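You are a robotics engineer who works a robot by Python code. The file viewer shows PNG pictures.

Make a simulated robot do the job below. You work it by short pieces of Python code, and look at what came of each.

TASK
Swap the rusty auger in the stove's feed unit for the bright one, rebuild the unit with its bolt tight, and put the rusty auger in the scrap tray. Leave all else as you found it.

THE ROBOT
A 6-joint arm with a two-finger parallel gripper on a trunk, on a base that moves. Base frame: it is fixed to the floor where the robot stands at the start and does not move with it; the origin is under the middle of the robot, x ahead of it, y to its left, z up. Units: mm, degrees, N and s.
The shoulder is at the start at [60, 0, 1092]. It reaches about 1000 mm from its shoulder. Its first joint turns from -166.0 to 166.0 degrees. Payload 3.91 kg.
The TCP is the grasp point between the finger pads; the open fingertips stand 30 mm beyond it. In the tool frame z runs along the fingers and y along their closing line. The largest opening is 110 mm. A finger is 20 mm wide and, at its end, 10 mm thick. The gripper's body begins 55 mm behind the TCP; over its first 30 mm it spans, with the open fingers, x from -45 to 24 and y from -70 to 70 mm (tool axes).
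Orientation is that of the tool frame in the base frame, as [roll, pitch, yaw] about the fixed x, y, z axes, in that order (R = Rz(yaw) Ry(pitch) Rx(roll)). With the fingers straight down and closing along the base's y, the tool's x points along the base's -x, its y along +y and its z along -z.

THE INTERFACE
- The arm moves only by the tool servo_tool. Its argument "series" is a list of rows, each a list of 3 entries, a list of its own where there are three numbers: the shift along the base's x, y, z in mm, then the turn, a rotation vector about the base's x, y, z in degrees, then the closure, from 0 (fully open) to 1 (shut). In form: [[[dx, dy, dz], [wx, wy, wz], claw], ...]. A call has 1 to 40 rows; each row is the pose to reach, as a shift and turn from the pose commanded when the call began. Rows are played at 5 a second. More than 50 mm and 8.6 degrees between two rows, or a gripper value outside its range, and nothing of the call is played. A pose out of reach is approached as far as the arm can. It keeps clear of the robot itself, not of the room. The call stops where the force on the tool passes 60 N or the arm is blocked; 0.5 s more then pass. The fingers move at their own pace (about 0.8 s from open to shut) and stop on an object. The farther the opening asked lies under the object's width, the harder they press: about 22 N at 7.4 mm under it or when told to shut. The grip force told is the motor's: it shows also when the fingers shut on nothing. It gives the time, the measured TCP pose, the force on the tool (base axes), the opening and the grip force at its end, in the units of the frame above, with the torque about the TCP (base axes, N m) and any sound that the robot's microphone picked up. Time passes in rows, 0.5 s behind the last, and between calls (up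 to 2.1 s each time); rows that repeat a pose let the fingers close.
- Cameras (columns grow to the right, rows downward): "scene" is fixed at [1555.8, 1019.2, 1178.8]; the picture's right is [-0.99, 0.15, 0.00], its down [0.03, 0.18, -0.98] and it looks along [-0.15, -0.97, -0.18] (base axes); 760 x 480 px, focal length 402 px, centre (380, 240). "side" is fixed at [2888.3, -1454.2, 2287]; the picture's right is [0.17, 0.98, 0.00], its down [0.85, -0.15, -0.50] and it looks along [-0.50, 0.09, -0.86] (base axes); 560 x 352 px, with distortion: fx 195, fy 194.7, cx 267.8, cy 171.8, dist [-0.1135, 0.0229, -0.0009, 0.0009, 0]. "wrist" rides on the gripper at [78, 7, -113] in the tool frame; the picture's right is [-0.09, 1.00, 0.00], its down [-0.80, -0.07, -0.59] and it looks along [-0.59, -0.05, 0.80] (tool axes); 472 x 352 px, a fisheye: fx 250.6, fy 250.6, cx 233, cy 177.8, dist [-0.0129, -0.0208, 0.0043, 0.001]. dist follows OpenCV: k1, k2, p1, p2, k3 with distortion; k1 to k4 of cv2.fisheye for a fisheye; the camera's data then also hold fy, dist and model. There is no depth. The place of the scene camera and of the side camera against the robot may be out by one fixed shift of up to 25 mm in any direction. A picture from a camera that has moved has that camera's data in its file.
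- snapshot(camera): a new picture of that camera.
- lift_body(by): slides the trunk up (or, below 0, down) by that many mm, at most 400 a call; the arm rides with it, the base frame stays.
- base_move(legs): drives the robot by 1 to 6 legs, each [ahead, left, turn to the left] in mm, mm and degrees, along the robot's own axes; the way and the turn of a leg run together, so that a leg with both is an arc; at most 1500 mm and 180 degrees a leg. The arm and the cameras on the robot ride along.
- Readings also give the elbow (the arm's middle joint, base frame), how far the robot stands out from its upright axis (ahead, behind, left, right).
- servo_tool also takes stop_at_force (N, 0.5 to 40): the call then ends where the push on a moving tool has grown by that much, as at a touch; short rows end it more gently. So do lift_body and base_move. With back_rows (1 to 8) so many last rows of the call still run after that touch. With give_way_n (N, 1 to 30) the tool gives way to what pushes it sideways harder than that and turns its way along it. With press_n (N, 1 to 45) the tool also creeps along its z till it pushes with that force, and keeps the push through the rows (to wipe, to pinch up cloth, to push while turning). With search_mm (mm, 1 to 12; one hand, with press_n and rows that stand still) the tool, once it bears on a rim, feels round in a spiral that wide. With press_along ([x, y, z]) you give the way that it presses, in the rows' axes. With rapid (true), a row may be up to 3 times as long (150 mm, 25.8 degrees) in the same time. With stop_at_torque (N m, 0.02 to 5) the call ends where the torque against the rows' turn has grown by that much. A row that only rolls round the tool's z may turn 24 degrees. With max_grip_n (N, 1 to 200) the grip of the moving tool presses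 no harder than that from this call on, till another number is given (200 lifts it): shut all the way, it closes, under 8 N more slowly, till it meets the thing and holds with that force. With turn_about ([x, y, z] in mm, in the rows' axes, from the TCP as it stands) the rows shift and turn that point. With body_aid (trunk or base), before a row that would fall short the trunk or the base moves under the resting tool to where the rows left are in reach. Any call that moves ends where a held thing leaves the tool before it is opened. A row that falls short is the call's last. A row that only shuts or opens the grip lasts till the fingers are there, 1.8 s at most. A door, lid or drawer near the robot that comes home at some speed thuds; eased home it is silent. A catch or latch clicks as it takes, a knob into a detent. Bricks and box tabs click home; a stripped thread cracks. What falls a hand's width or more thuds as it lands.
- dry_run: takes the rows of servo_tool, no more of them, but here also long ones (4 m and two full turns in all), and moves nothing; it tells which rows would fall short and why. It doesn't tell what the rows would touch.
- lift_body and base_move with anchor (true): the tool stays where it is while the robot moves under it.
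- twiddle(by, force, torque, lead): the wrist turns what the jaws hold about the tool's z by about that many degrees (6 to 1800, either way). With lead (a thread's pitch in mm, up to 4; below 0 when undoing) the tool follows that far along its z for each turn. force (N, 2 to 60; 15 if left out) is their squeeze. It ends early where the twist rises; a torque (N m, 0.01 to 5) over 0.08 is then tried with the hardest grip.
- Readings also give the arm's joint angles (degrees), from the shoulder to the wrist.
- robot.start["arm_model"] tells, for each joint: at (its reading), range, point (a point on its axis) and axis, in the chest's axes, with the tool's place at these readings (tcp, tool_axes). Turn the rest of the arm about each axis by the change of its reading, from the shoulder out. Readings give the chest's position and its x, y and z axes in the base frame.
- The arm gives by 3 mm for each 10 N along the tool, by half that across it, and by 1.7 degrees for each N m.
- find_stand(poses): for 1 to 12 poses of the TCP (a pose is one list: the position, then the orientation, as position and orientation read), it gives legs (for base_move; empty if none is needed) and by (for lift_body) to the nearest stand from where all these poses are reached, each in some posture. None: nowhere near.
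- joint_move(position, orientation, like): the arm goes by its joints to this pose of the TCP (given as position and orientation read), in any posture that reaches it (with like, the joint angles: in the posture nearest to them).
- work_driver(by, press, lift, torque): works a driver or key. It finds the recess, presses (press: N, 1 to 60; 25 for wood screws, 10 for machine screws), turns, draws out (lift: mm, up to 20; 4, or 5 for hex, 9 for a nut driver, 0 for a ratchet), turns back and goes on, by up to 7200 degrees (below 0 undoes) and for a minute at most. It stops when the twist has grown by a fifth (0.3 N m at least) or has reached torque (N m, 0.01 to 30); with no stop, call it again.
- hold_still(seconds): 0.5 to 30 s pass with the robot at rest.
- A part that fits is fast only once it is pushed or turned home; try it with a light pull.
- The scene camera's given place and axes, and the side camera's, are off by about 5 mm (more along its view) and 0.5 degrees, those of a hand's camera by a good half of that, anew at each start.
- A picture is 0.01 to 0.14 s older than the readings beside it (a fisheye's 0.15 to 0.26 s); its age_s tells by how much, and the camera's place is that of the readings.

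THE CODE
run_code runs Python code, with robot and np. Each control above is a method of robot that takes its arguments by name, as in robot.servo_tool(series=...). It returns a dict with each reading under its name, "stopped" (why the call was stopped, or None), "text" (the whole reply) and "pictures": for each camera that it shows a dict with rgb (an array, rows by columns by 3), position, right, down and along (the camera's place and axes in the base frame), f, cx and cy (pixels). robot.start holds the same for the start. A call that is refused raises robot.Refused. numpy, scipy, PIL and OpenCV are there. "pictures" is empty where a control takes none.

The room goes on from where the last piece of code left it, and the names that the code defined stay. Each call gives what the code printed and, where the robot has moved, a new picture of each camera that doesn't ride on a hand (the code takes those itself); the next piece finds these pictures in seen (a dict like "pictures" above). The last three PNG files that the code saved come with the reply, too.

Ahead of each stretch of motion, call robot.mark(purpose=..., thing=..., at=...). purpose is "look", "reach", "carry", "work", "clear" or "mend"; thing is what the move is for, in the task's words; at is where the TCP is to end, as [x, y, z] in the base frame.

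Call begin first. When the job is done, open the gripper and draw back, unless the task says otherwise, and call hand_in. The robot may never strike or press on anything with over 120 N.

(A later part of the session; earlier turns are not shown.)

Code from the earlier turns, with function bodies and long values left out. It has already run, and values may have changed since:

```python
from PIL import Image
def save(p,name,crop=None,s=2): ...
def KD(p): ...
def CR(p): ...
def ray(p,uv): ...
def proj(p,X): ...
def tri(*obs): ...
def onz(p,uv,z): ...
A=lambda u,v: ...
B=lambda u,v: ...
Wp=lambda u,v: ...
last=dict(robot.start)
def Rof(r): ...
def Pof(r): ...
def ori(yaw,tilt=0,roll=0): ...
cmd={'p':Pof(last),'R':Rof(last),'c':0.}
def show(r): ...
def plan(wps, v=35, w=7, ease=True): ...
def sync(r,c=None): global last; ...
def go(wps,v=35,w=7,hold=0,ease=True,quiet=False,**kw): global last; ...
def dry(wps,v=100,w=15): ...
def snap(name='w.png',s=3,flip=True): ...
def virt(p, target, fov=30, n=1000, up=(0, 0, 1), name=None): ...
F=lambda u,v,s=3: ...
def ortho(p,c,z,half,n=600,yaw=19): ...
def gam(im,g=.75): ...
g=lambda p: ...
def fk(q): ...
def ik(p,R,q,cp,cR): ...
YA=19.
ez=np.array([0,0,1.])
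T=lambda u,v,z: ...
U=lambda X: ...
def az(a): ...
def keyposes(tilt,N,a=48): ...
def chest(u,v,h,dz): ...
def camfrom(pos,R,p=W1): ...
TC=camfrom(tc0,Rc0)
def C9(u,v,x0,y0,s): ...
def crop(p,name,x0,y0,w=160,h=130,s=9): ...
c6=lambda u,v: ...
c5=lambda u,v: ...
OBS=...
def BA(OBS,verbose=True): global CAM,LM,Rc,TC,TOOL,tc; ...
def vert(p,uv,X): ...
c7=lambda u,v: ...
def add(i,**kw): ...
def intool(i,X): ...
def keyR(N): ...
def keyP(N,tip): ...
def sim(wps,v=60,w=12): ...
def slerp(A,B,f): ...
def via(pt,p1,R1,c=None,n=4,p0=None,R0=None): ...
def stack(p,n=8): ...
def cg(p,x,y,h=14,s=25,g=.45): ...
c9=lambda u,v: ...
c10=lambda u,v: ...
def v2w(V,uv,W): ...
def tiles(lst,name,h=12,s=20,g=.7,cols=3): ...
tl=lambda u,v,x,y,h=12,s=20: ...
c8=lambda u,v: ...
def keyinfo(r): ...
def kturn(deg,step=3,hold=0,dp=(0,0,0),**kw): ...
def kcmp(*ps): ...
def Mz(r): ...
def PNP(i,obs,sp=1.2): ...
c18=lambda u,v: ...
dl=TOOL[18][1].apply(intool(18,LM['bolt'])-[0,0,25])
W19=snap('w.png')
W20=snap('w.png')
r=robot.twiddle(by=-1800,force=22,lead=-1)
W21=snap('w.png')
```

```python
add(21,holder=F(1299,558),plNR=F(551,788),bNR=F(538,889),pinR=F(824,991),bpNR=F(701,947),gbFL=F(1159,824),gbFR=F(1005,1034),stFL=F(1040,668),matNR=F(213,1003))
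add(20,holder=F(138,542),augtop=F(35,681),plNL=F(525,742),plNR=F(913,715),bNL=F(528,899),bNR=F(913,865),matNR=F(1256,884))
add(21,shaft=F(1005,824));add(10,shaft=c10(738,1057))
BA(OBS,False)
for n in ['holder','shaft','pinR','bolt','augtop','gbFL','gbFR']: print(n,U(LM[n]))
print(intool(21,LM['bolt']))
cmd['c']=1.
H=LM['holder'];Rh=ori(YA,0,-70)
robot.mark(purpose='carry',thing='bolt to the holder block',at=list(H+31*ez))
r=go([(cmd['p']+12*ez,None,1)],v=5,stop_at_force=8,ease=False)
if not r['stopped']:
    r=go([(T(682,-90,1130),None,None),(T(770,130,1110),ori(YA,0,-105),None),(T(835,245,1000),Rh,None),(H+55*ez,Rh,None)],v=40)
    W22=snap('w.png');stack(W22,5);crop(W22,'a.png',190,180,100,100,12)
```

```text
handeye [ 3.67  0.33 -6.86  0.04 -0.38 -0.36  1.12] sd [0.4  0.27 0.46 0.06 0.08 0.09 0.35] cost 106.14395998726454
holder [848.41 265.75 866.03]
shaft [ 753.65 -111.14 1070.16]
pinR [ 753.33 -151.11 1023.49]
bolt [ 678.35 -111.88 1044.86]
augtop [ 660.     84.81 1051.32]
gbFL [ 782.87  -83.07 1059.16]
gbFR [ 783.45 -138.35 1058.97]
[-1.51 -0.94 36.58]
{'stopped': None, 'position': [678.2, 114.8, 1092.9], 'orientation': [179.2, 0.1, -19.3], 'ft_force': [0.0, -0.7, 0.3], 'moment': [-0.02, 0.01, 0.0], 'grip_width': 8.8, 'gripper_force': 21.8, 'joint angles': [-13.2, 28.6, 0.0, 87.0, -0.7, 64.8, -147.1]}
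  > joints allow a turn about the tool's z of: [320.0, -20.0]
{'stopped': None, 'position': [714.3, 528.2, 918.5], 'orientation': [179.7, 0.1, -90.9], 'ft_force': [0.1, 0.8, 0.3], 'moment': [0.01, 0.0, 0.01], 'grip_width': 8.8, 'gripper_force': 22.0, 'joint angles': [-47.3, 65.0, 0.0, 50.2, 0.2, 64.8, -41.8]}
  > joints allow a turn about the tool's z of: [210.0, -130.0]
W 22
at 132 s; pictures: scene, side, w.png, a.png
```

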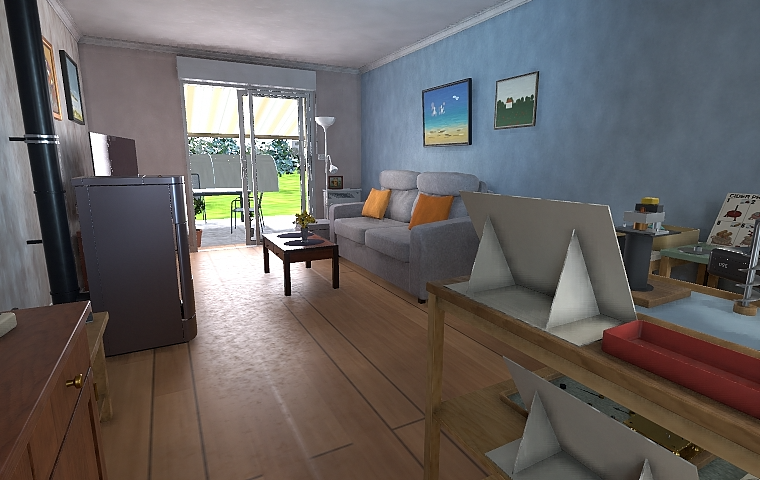

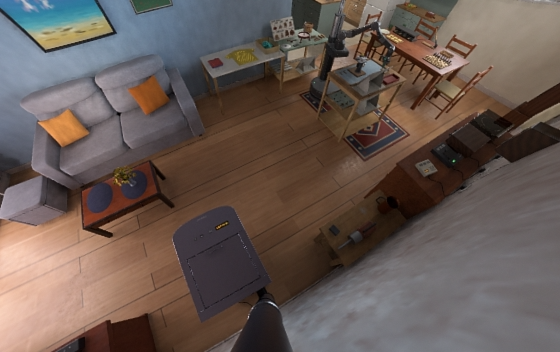

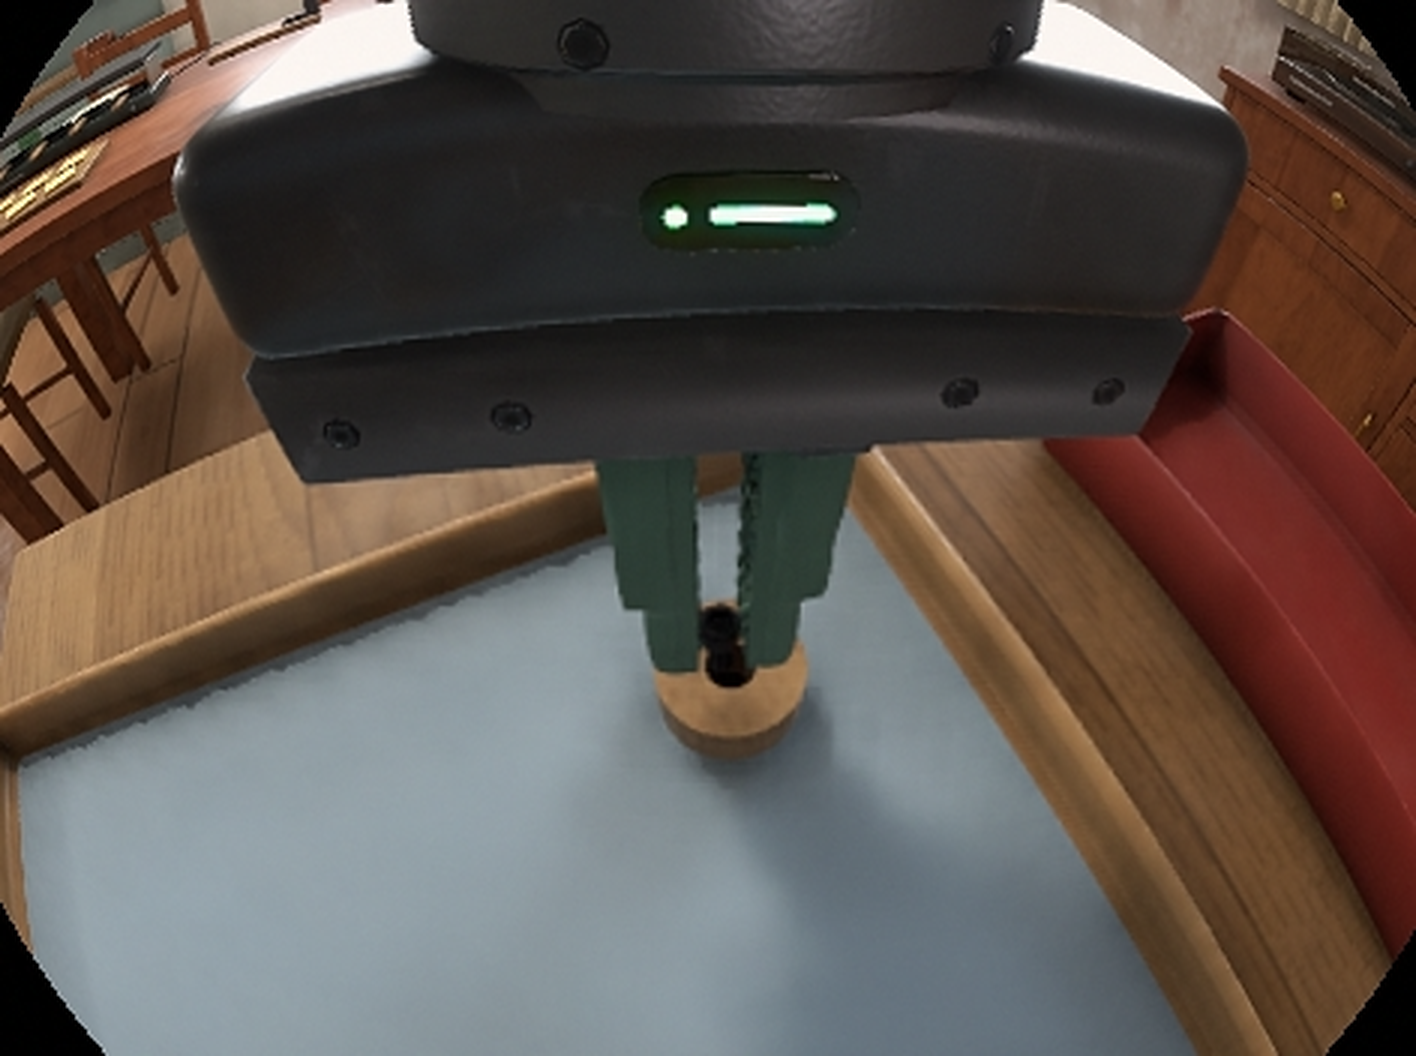

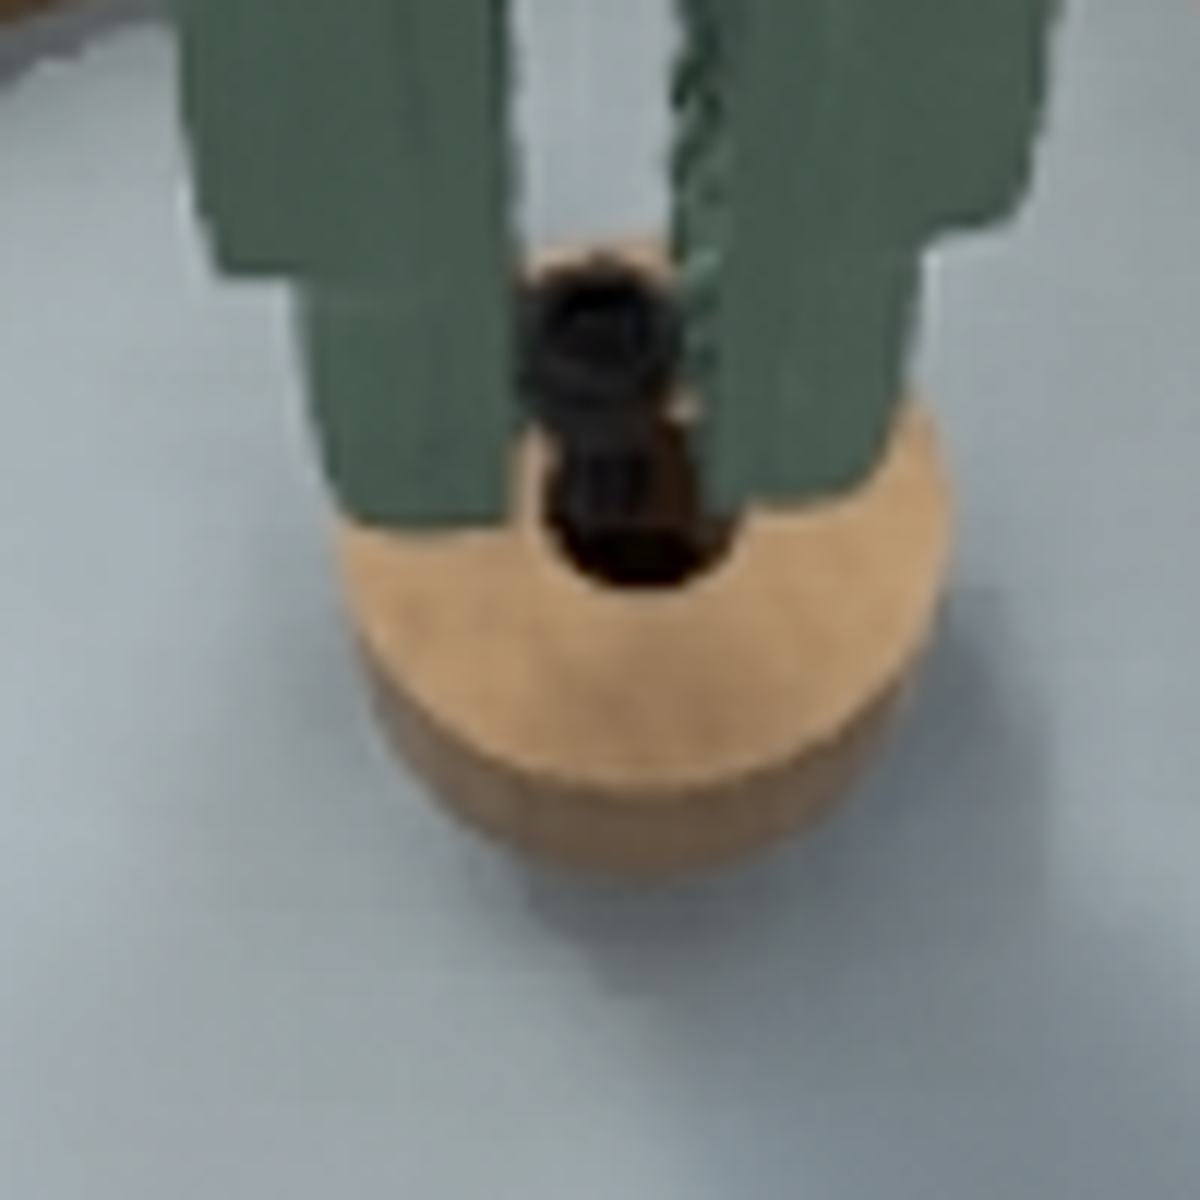

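```python
c22=lambda u,v:C9(u,v,190,180,12)
o,d=ray(TC,c22(598,335));bh=o+d*(25-o[2])/d[2];print(bh)
o,d=ray(TC,c22(607,490));print(o+d*(bh[0]-o[0])/d[0])
add(22,holder=c22(645,497));BA(OBS,False);print(U(LM['holder']),U(TOOL[22][0]),U(cmd['p']))
e=onz(CAM[22],c22(655,790),LM['holder'][2]);print('block r',np.linalg.norm(e-LM['holder']),'bottom',U(vert(CAM[22],c22(655,880),e)))
robot.mark(purpose='carry',thing='bolt onto the mat',at=list(T(795,235,891)))
r=go([(T(805,240,918),None,None),(T(795,235,901),None,None)],v=20)
r=go([(cmd['p']-16*ez,None,None)],v=1.2,ease=False,stop_at_force=2.5)
W23=snap('w.png');stack(W23,5);crop(W23,'a.png',190,180,100,100,12)
```

```text
[ 0.82  0.04 25.  ]
[ 0.82 -0.61 44.61]
handeye [ 3.75  0.42 -6.89  0.05 -0.39 -0.3   1.16] sd [0.4  0.25 0.45 0.06 0.08 0.08 0.35] cost 107.30014105554305
[851.11 268.67 863.75] [847.02 266.52 918.63] [848.41 265.75 921.03]
block r 20.240142127910655 bottom [843.44 249.9  846.22]
{'stopped': None, 'position': [674.0, 482.1, 899.7], 'orientation': [179.8, 0.1, -90.9], 'ft_force': [0.4, -0.6, 0.1], 'moment': [0.02, 0.04, 0.01], 'grip_width': 8.8, 'gripper_force': 21.9, 'joint angles': [-47.3, 59.9, 0.0, 65.3, 0.3, 54.8, -41.9]}
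  > joints allow a turn about the tool's z of: [210.0, -130.0]
{'stopped': "stopped in row 10: the force on the tool changed by as much as was asked; the commanded pose now lies on the row's line, as far along as the tool got", 'position': [671.4, 482.4, 890.5], 'orientation': [179.8, 0.1, -90.9], 'ft_force': [0.0, -0.2, -0.4], 'moment': [0.0, -0.02, -0.01], 'grip_width': 8.8, 'gripper_force': 21.8, 'joint angles': [-47.4, 60.8, 0.0, 65.5, 0.3, 53.8, -41.8]}
  > joints allow a turn about the tool's z of: [210.0, -130.0]
  > stopped in row 10: the force on the tool changed by as much as was asked; the commanded pose now lies on the row's line, as far along as the tool got
W 23
at 136 s; pictures: scene, side, w.png, a.png
```

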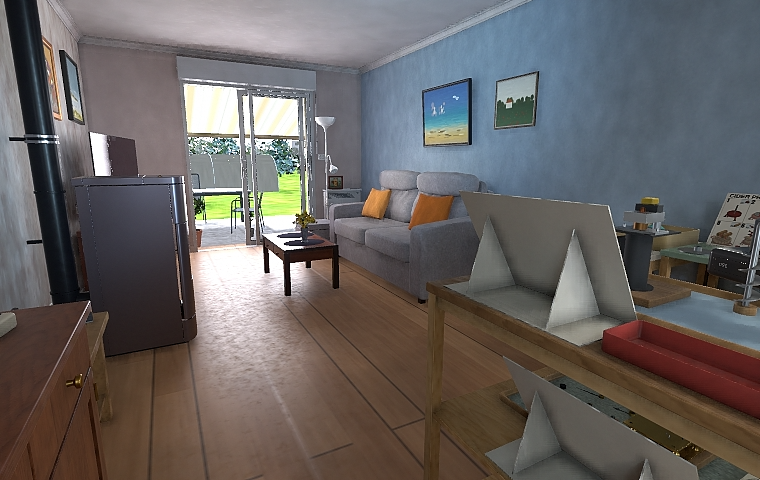

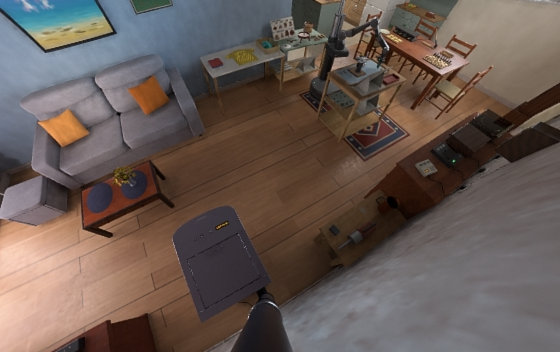

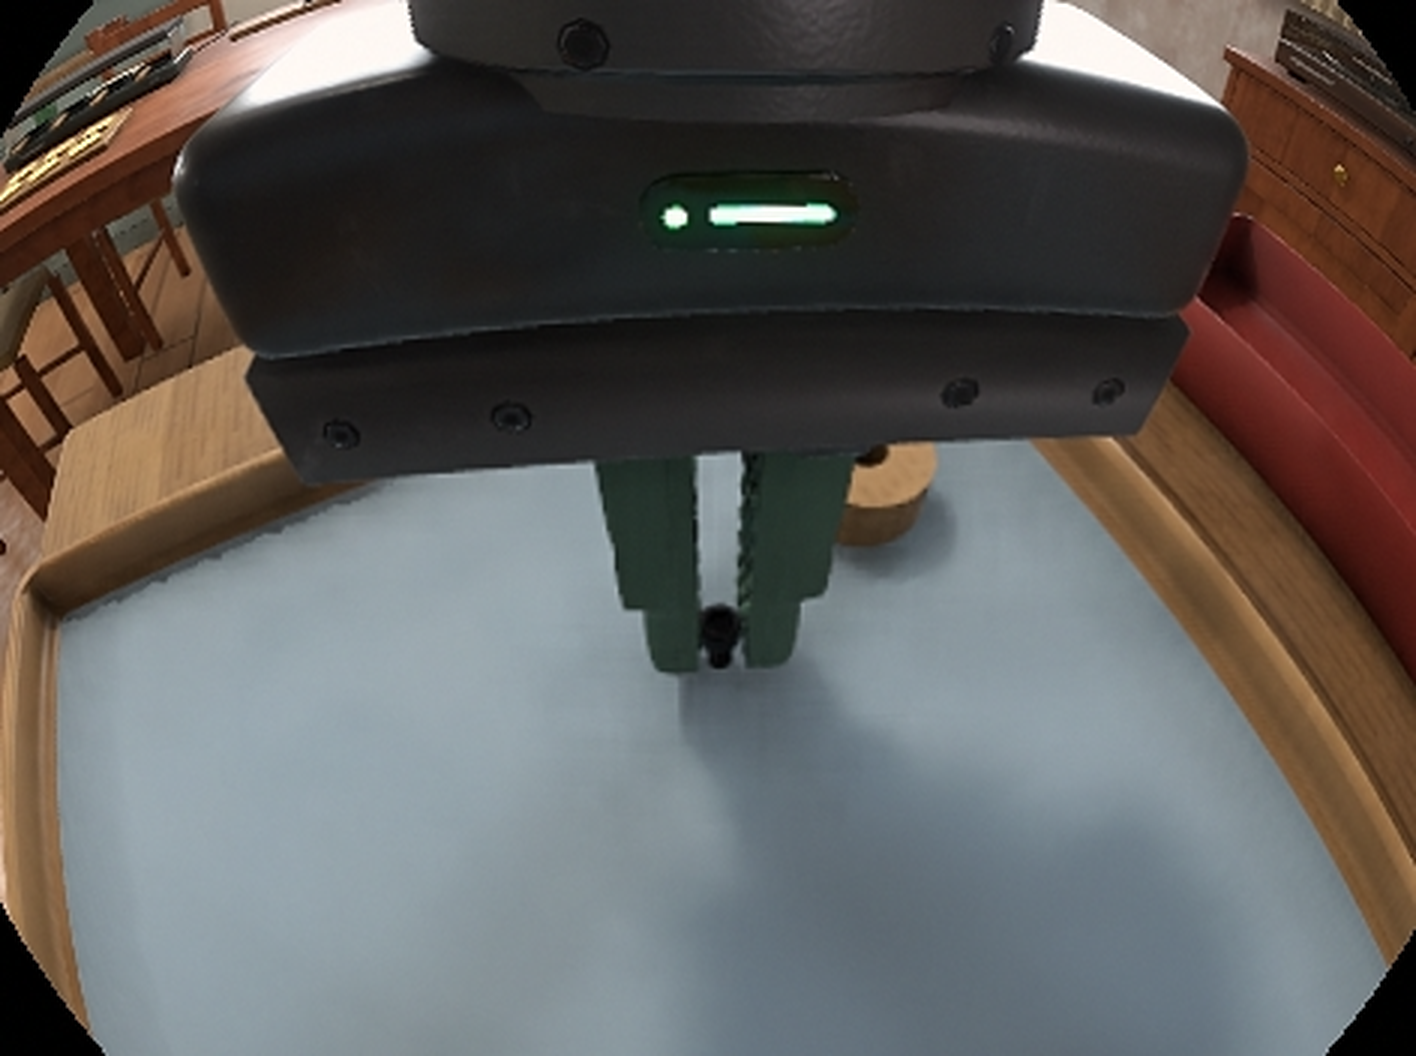

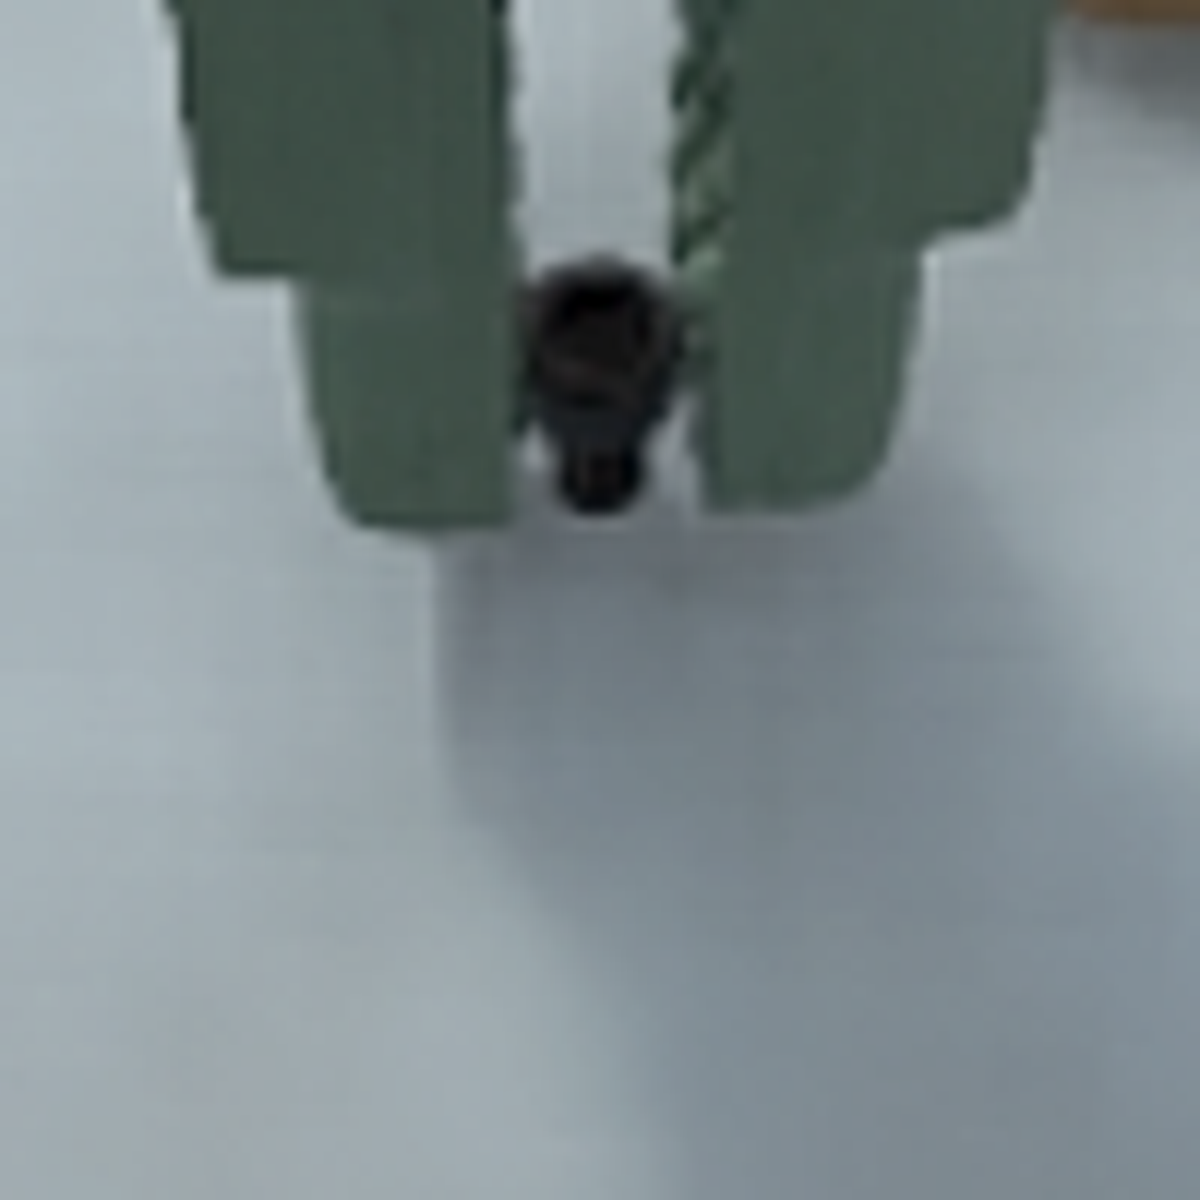

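```python
BOLTMAT=(Pof(last),Rof(last))
robot.mark(purpose='clear',thing='bolt',at=list(cmd['p']+40*ez))
r=go([(None,None,0.84)],ease=False)
W24=snap('w.png');crop(W24,'a.png',190,180,100,100,8)
PNP(23,{});PNP(24,{});print(U(TOOL[23][0]),U(TOOL[24][0]))
```

```text
{'stopped': None, 'position': [672.8, 481.4, 890.8], 'orientation': [-180.0, -0.1, -91.0], 'ft_force': [-0.3, -0.9, -0.7], 'moment': [-0.01, 0.01, -0.01], 'grip_width': 17.7, 'gripper_force': 0.1, 'joint angles': [-47.4, 60.8, 0.0, 65.5, 0.0, 53.7, -41.6]}
  > mean force: [-0.06, -0.1, -0.01]
  > joints allow a turn about the tool's z of: [210.0, -130.0]
W 24
[792.19 237.87 890.22] [792.87 236.62 890.91]
at 137 s; pictures: scene, side, w.png, a.png
```

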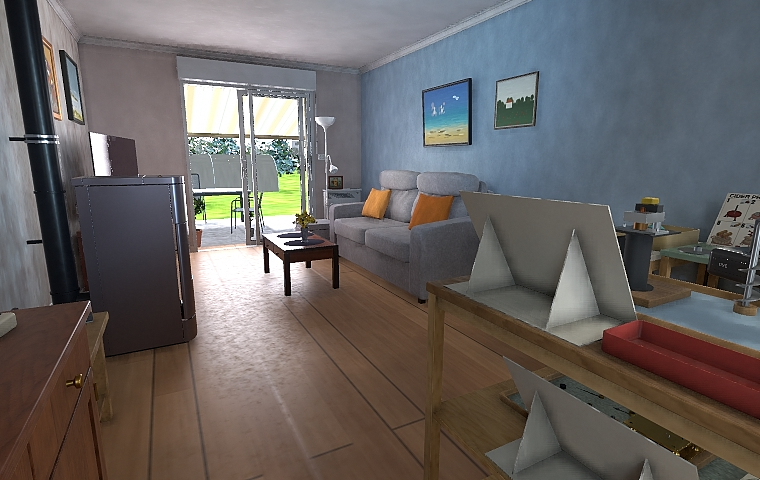

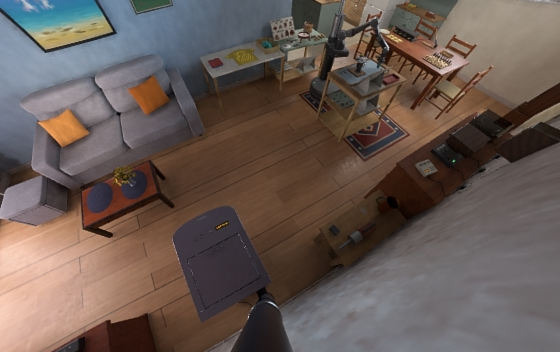

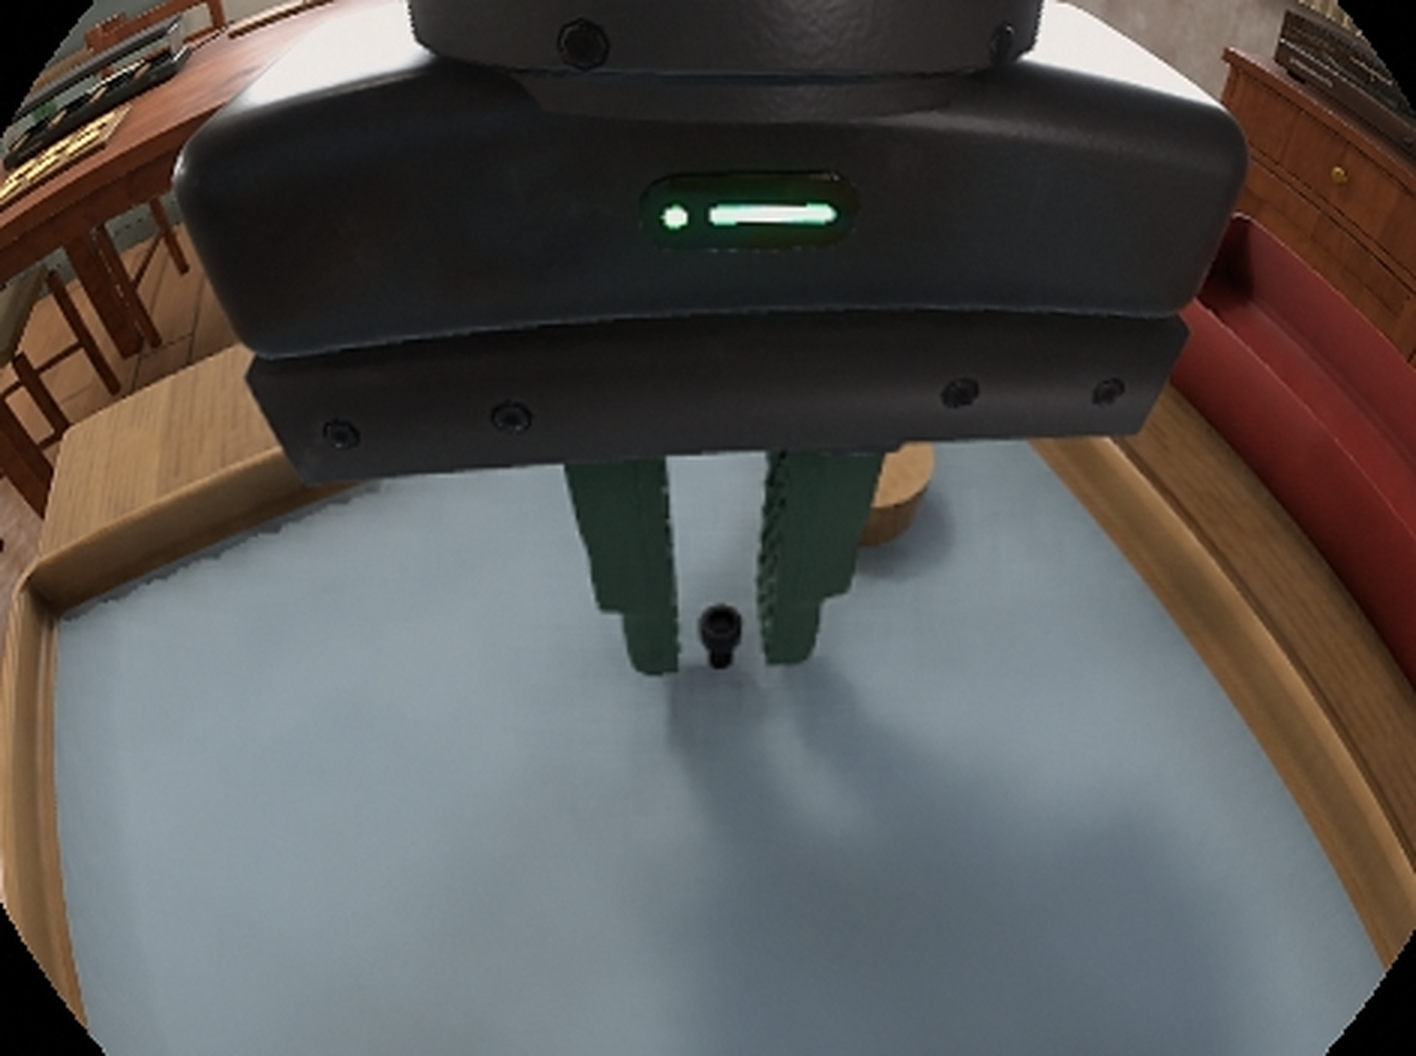

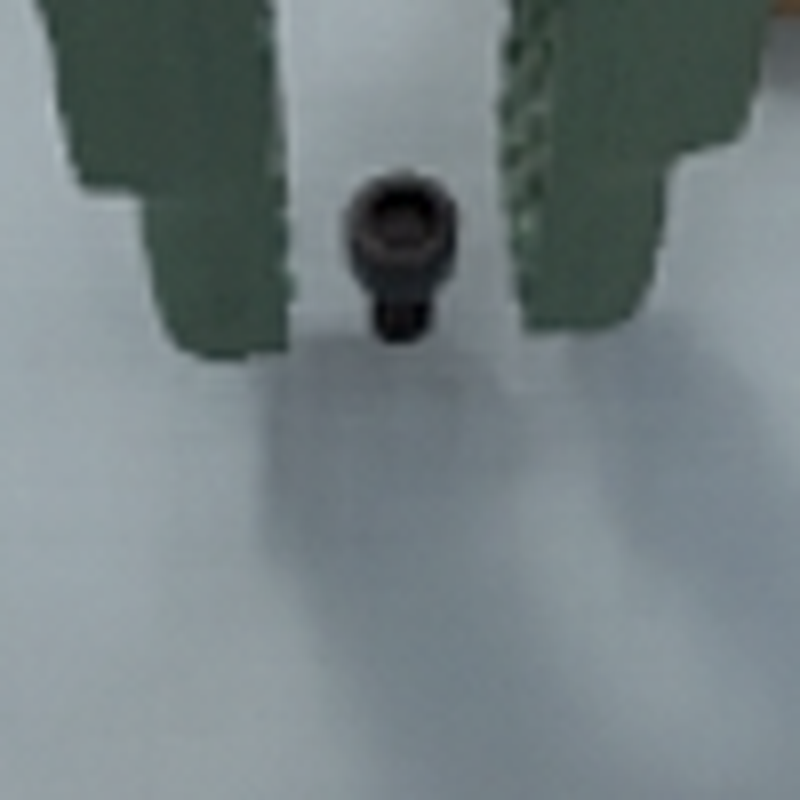

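```python
Rm=ori(YA+0.5,0,-90)
robot.mark(purpose='reach',thing='gear motor',at=list(T(744.3,-111,1072)))
r=go([(cmd['p']+25*ez,None,None),(T(790,190,1020),ori(YA,0,-78),0.5),(T(770,20,1135),Rm,0.1),(T(745,-95,1140),Rm,None),(T(744.3,-111,1112),Rm,None)],v=38)
W25=snap('w.png');crop(W25,'a.png',130,140,220,160,6.5)
```

```text
{'stopped': None, 'position': [742.3, 139.5, 1111.2], 'orientation': [-180.0, -0.3, -70.6], 'ft_force': [0.4, -0.5, -0.1], 'moment': [-0.02, -0.06, -0.01], 'grip_width': 99.0, 'gripper_force': 0.1, 'joint angles': [-13.9, 34.8, 0.0, 73.8, -0.3, 71.3, -95.4]}
  > joints allow a turn about the tool's z of: [260.0, -70.0]
W 25
at 141 s; pictures: scene, side, w.png, a.png
```

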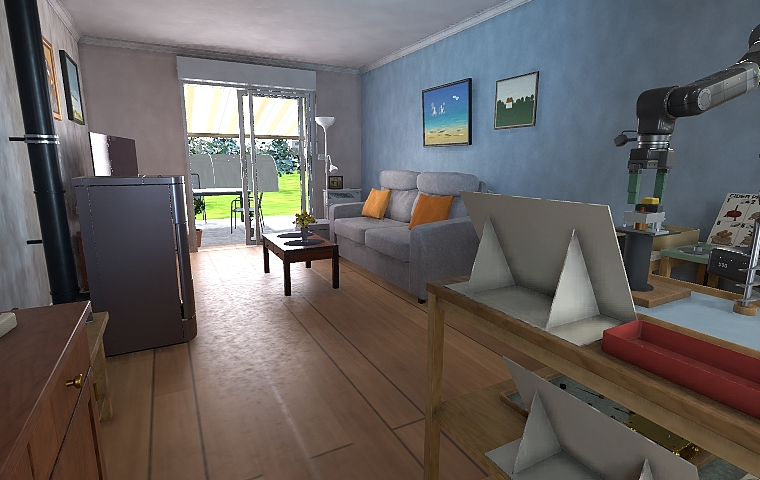

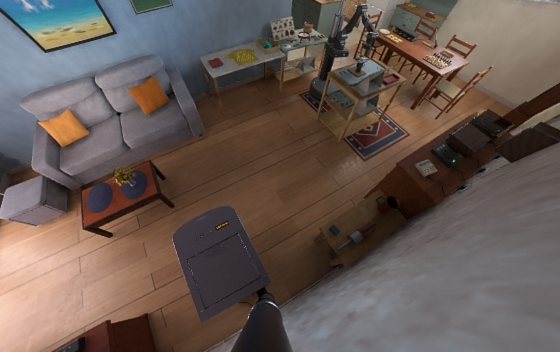

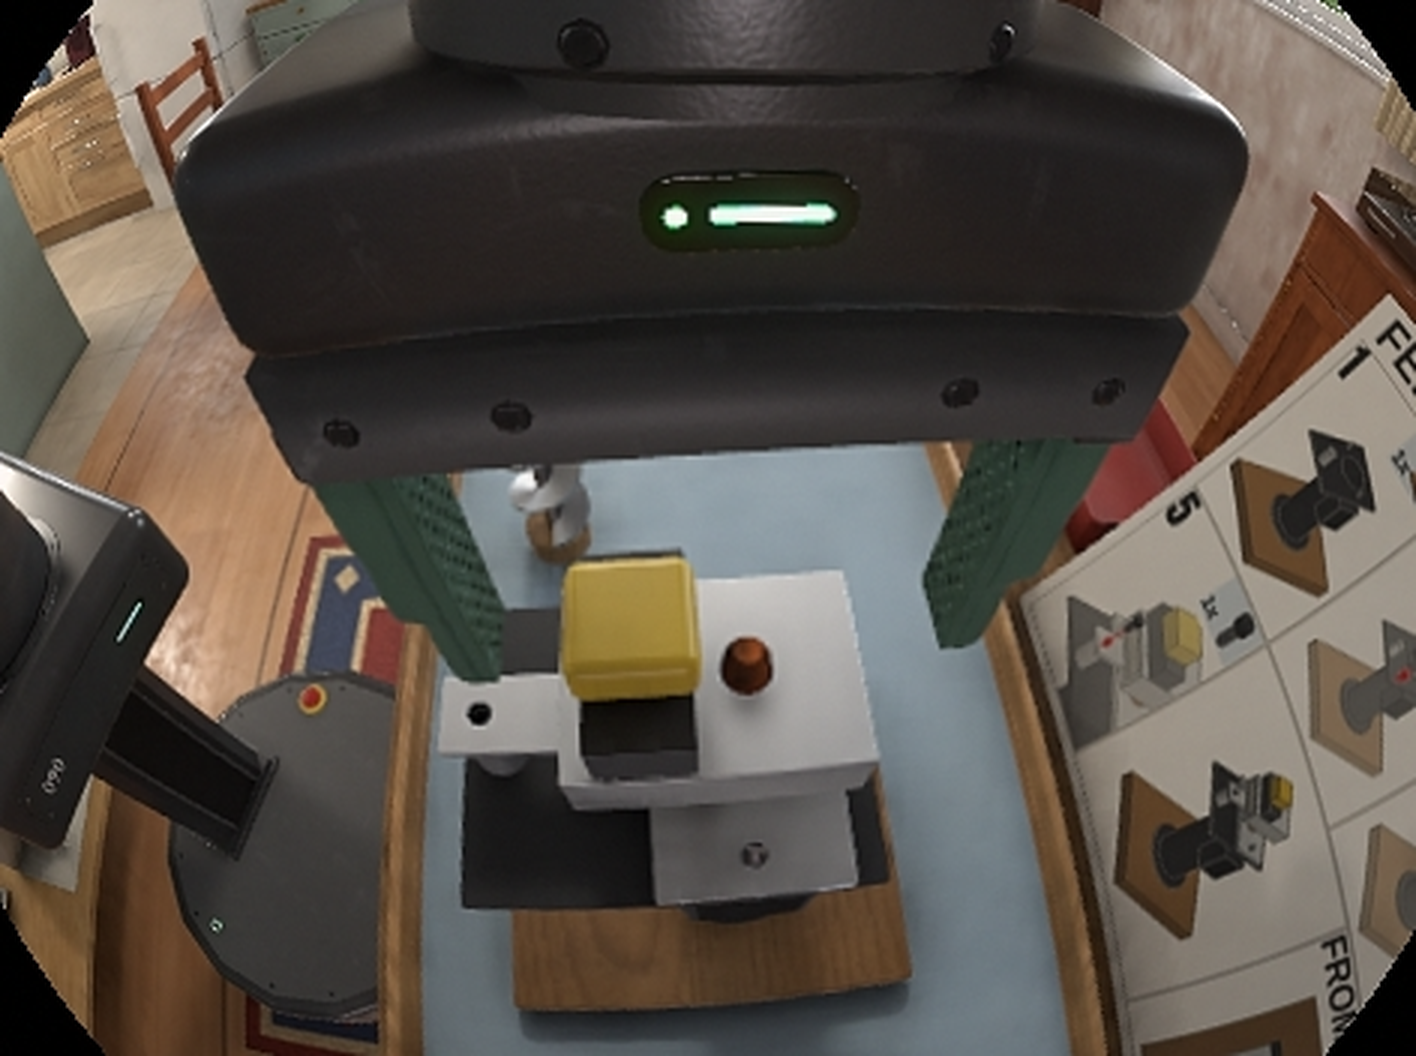

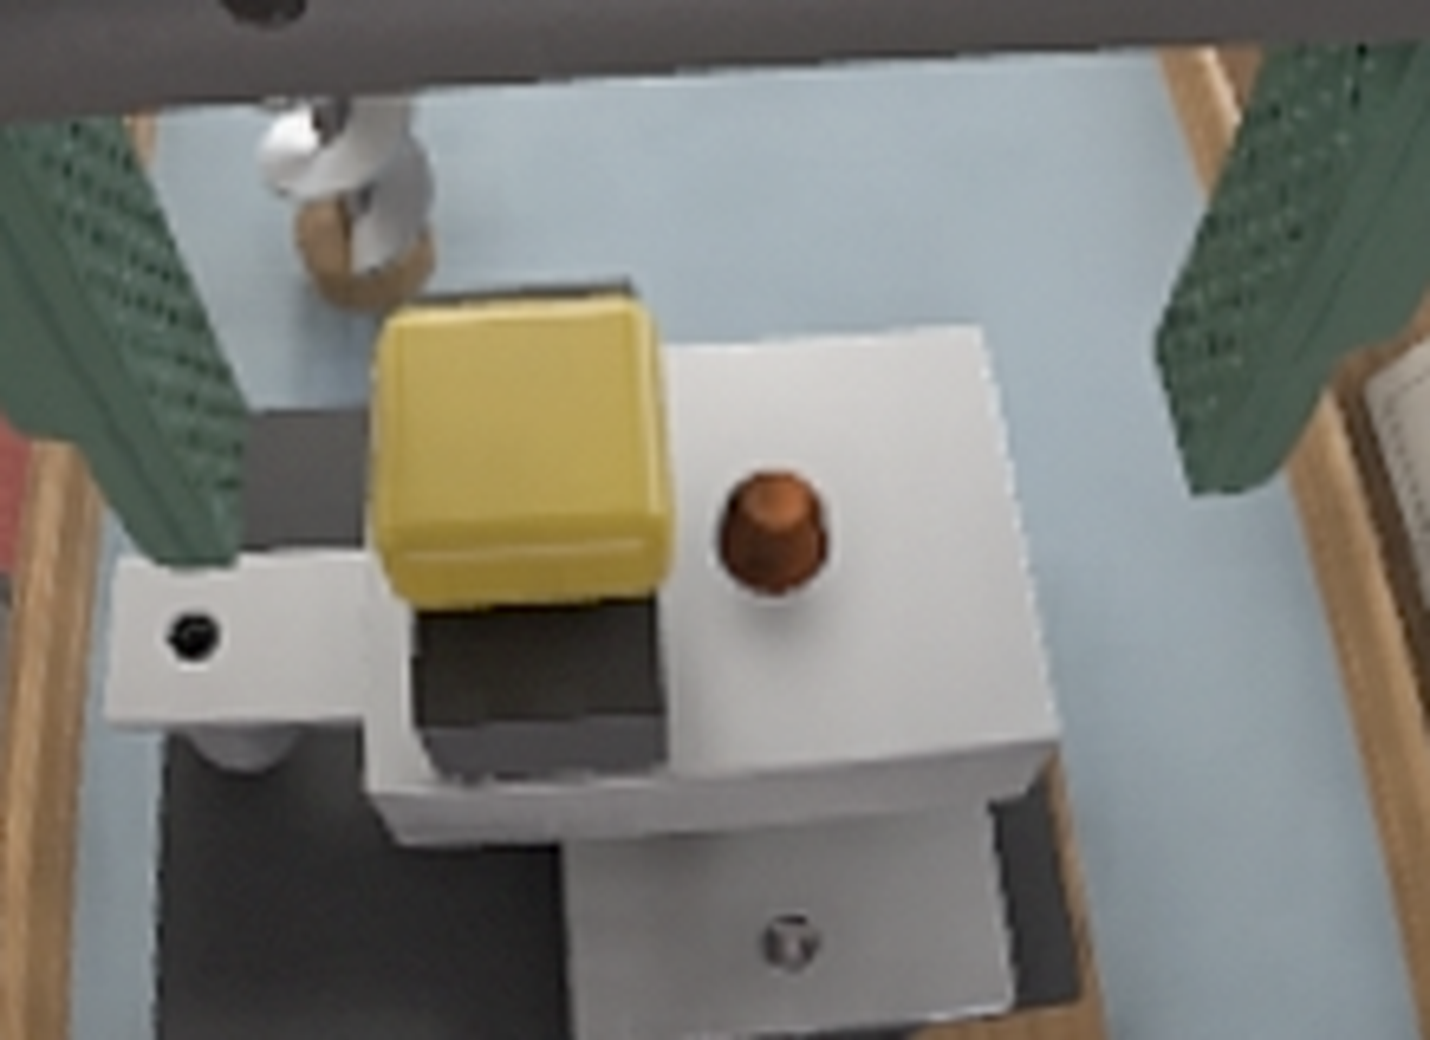

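```python
c25=lambda u,v:C9(u,v,130,140,6.5)
add(25,gbFL=c25(982,326),gbFR=c25(1062,736),gbNR=c25(366,792),shaft=c25(778,502),pinR=c25(795,935),bpNR=F(657,904),plNR=F(461,906),bNR=F(514,1008),bFR=F(912,977),stFL=c25(630,277))
add(9,gbNR=c9(645,755));add(21,gbNR=F(717,783))
BA(OBS,False)
for n in ['gbNL','gbNR','gbFL','gbFR','shaft','bolt']: print(n,U(LM[n]),intool(25,LM[n]))
print('lug hole',U(onz(CAM[25],c25(194,636),1039)),'shaft base',U(onz(CAM[25],c25(775,538),1059.2)))
print(U(TOOL[25][1].apply([0,0,100])),U(TOOL[25][1].apply([100,0,0])))
```

```text
handeye [ 3.82  0.43 -6.94  0.05 -0.39 -0.32  1.2 ] sd [0.38 0.25 0.44 0.06 0.07 0.08 0.35] cost 115.57496175567044
gbNL [ 705.7   -83.61 1059.28] [-27.87  40.75  51.34]
gbNR [ 706.4  -139.41 1057.89] [27.92 40.57 53.06]
gbFL [ 783.19  -83.13 1059.03] [-27.64 -36.75  51.57]
gbFR [ 783.66 -138.45 1059.09] [ 27.68 -36.7   51.84]
shaft [ 753.87 -111.26 1070.08] [ 0.29 -7.16 40.69]
bolt [ 678.5  -111.83 1044.87] [ 0.01 68.21 65.92]
lug hole [ 679.19 -111.61 1039.  ] shaft base [ 754.05 -110.78 1059.2 ]
[  -0.03   -0.61 -100.  ] [  0.93 -99.99   0.61]
at 141 s; pictures: none, as the robot has not moved
```

```python
r=go([(cmd['p']+T(-2,0,-38.5),None,0.2)],v=15,quiet=True)
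r=go([(None,None,1)],ease=False,hold=0)
MOTPOSE=(Pof(r),Rof(r),cmd['p'].copy(),cmd['R'])
W26=snap('b.png');stack(W26,4)
robot.mark(purpose='carry',thing='gear motor off the shaft',at=list(cmd['p']+48*ez))
r=go([(cmd['p']+48*ez,None,None)],v=5,ease=False,hold=1,stop_at_force=18)
W27=snap('w.png')
```

```text
{'stopped': None, 'position': [739.6, 136.5, 1075.0], 'orientation': [-179.7, -0.3, -70.6], 'ft_force': [-0.3, 1.3, 0.9], 'moment': [0.06, -0.04, -0.06], 'grip_width': 77.9, 'gripper_force': 21.8, 'joint angles': [-13.8, 36.7, 0.0, 77.1, -0.1, 65.8, -95.6]}
  > mean force: [0.07, 0.47, 0.95]
  > joints allow a turn about the tool's z of: [260.0, -70.0]
W 26
{'stopped': None, 'position': [739.0, 135.2, 1121.1], 'orientation': [-179.7, -0.3, -70.6], 'ft_force': [-0.2, 1.3, -5.9], 'moment': [0.0, -0.01, 0.0], 'grip_width': 77.9, 'gripper_force': 22.5, 'joint angles': [-13.7, 33.6, 0.0, 73.6, -0.2, 72.3, -95.7]}
  > joints allow a turn about the tool's z of: [260.0, -70.0]
W 27
at 146 s; pictures: scene, side, b.png, w.png
```

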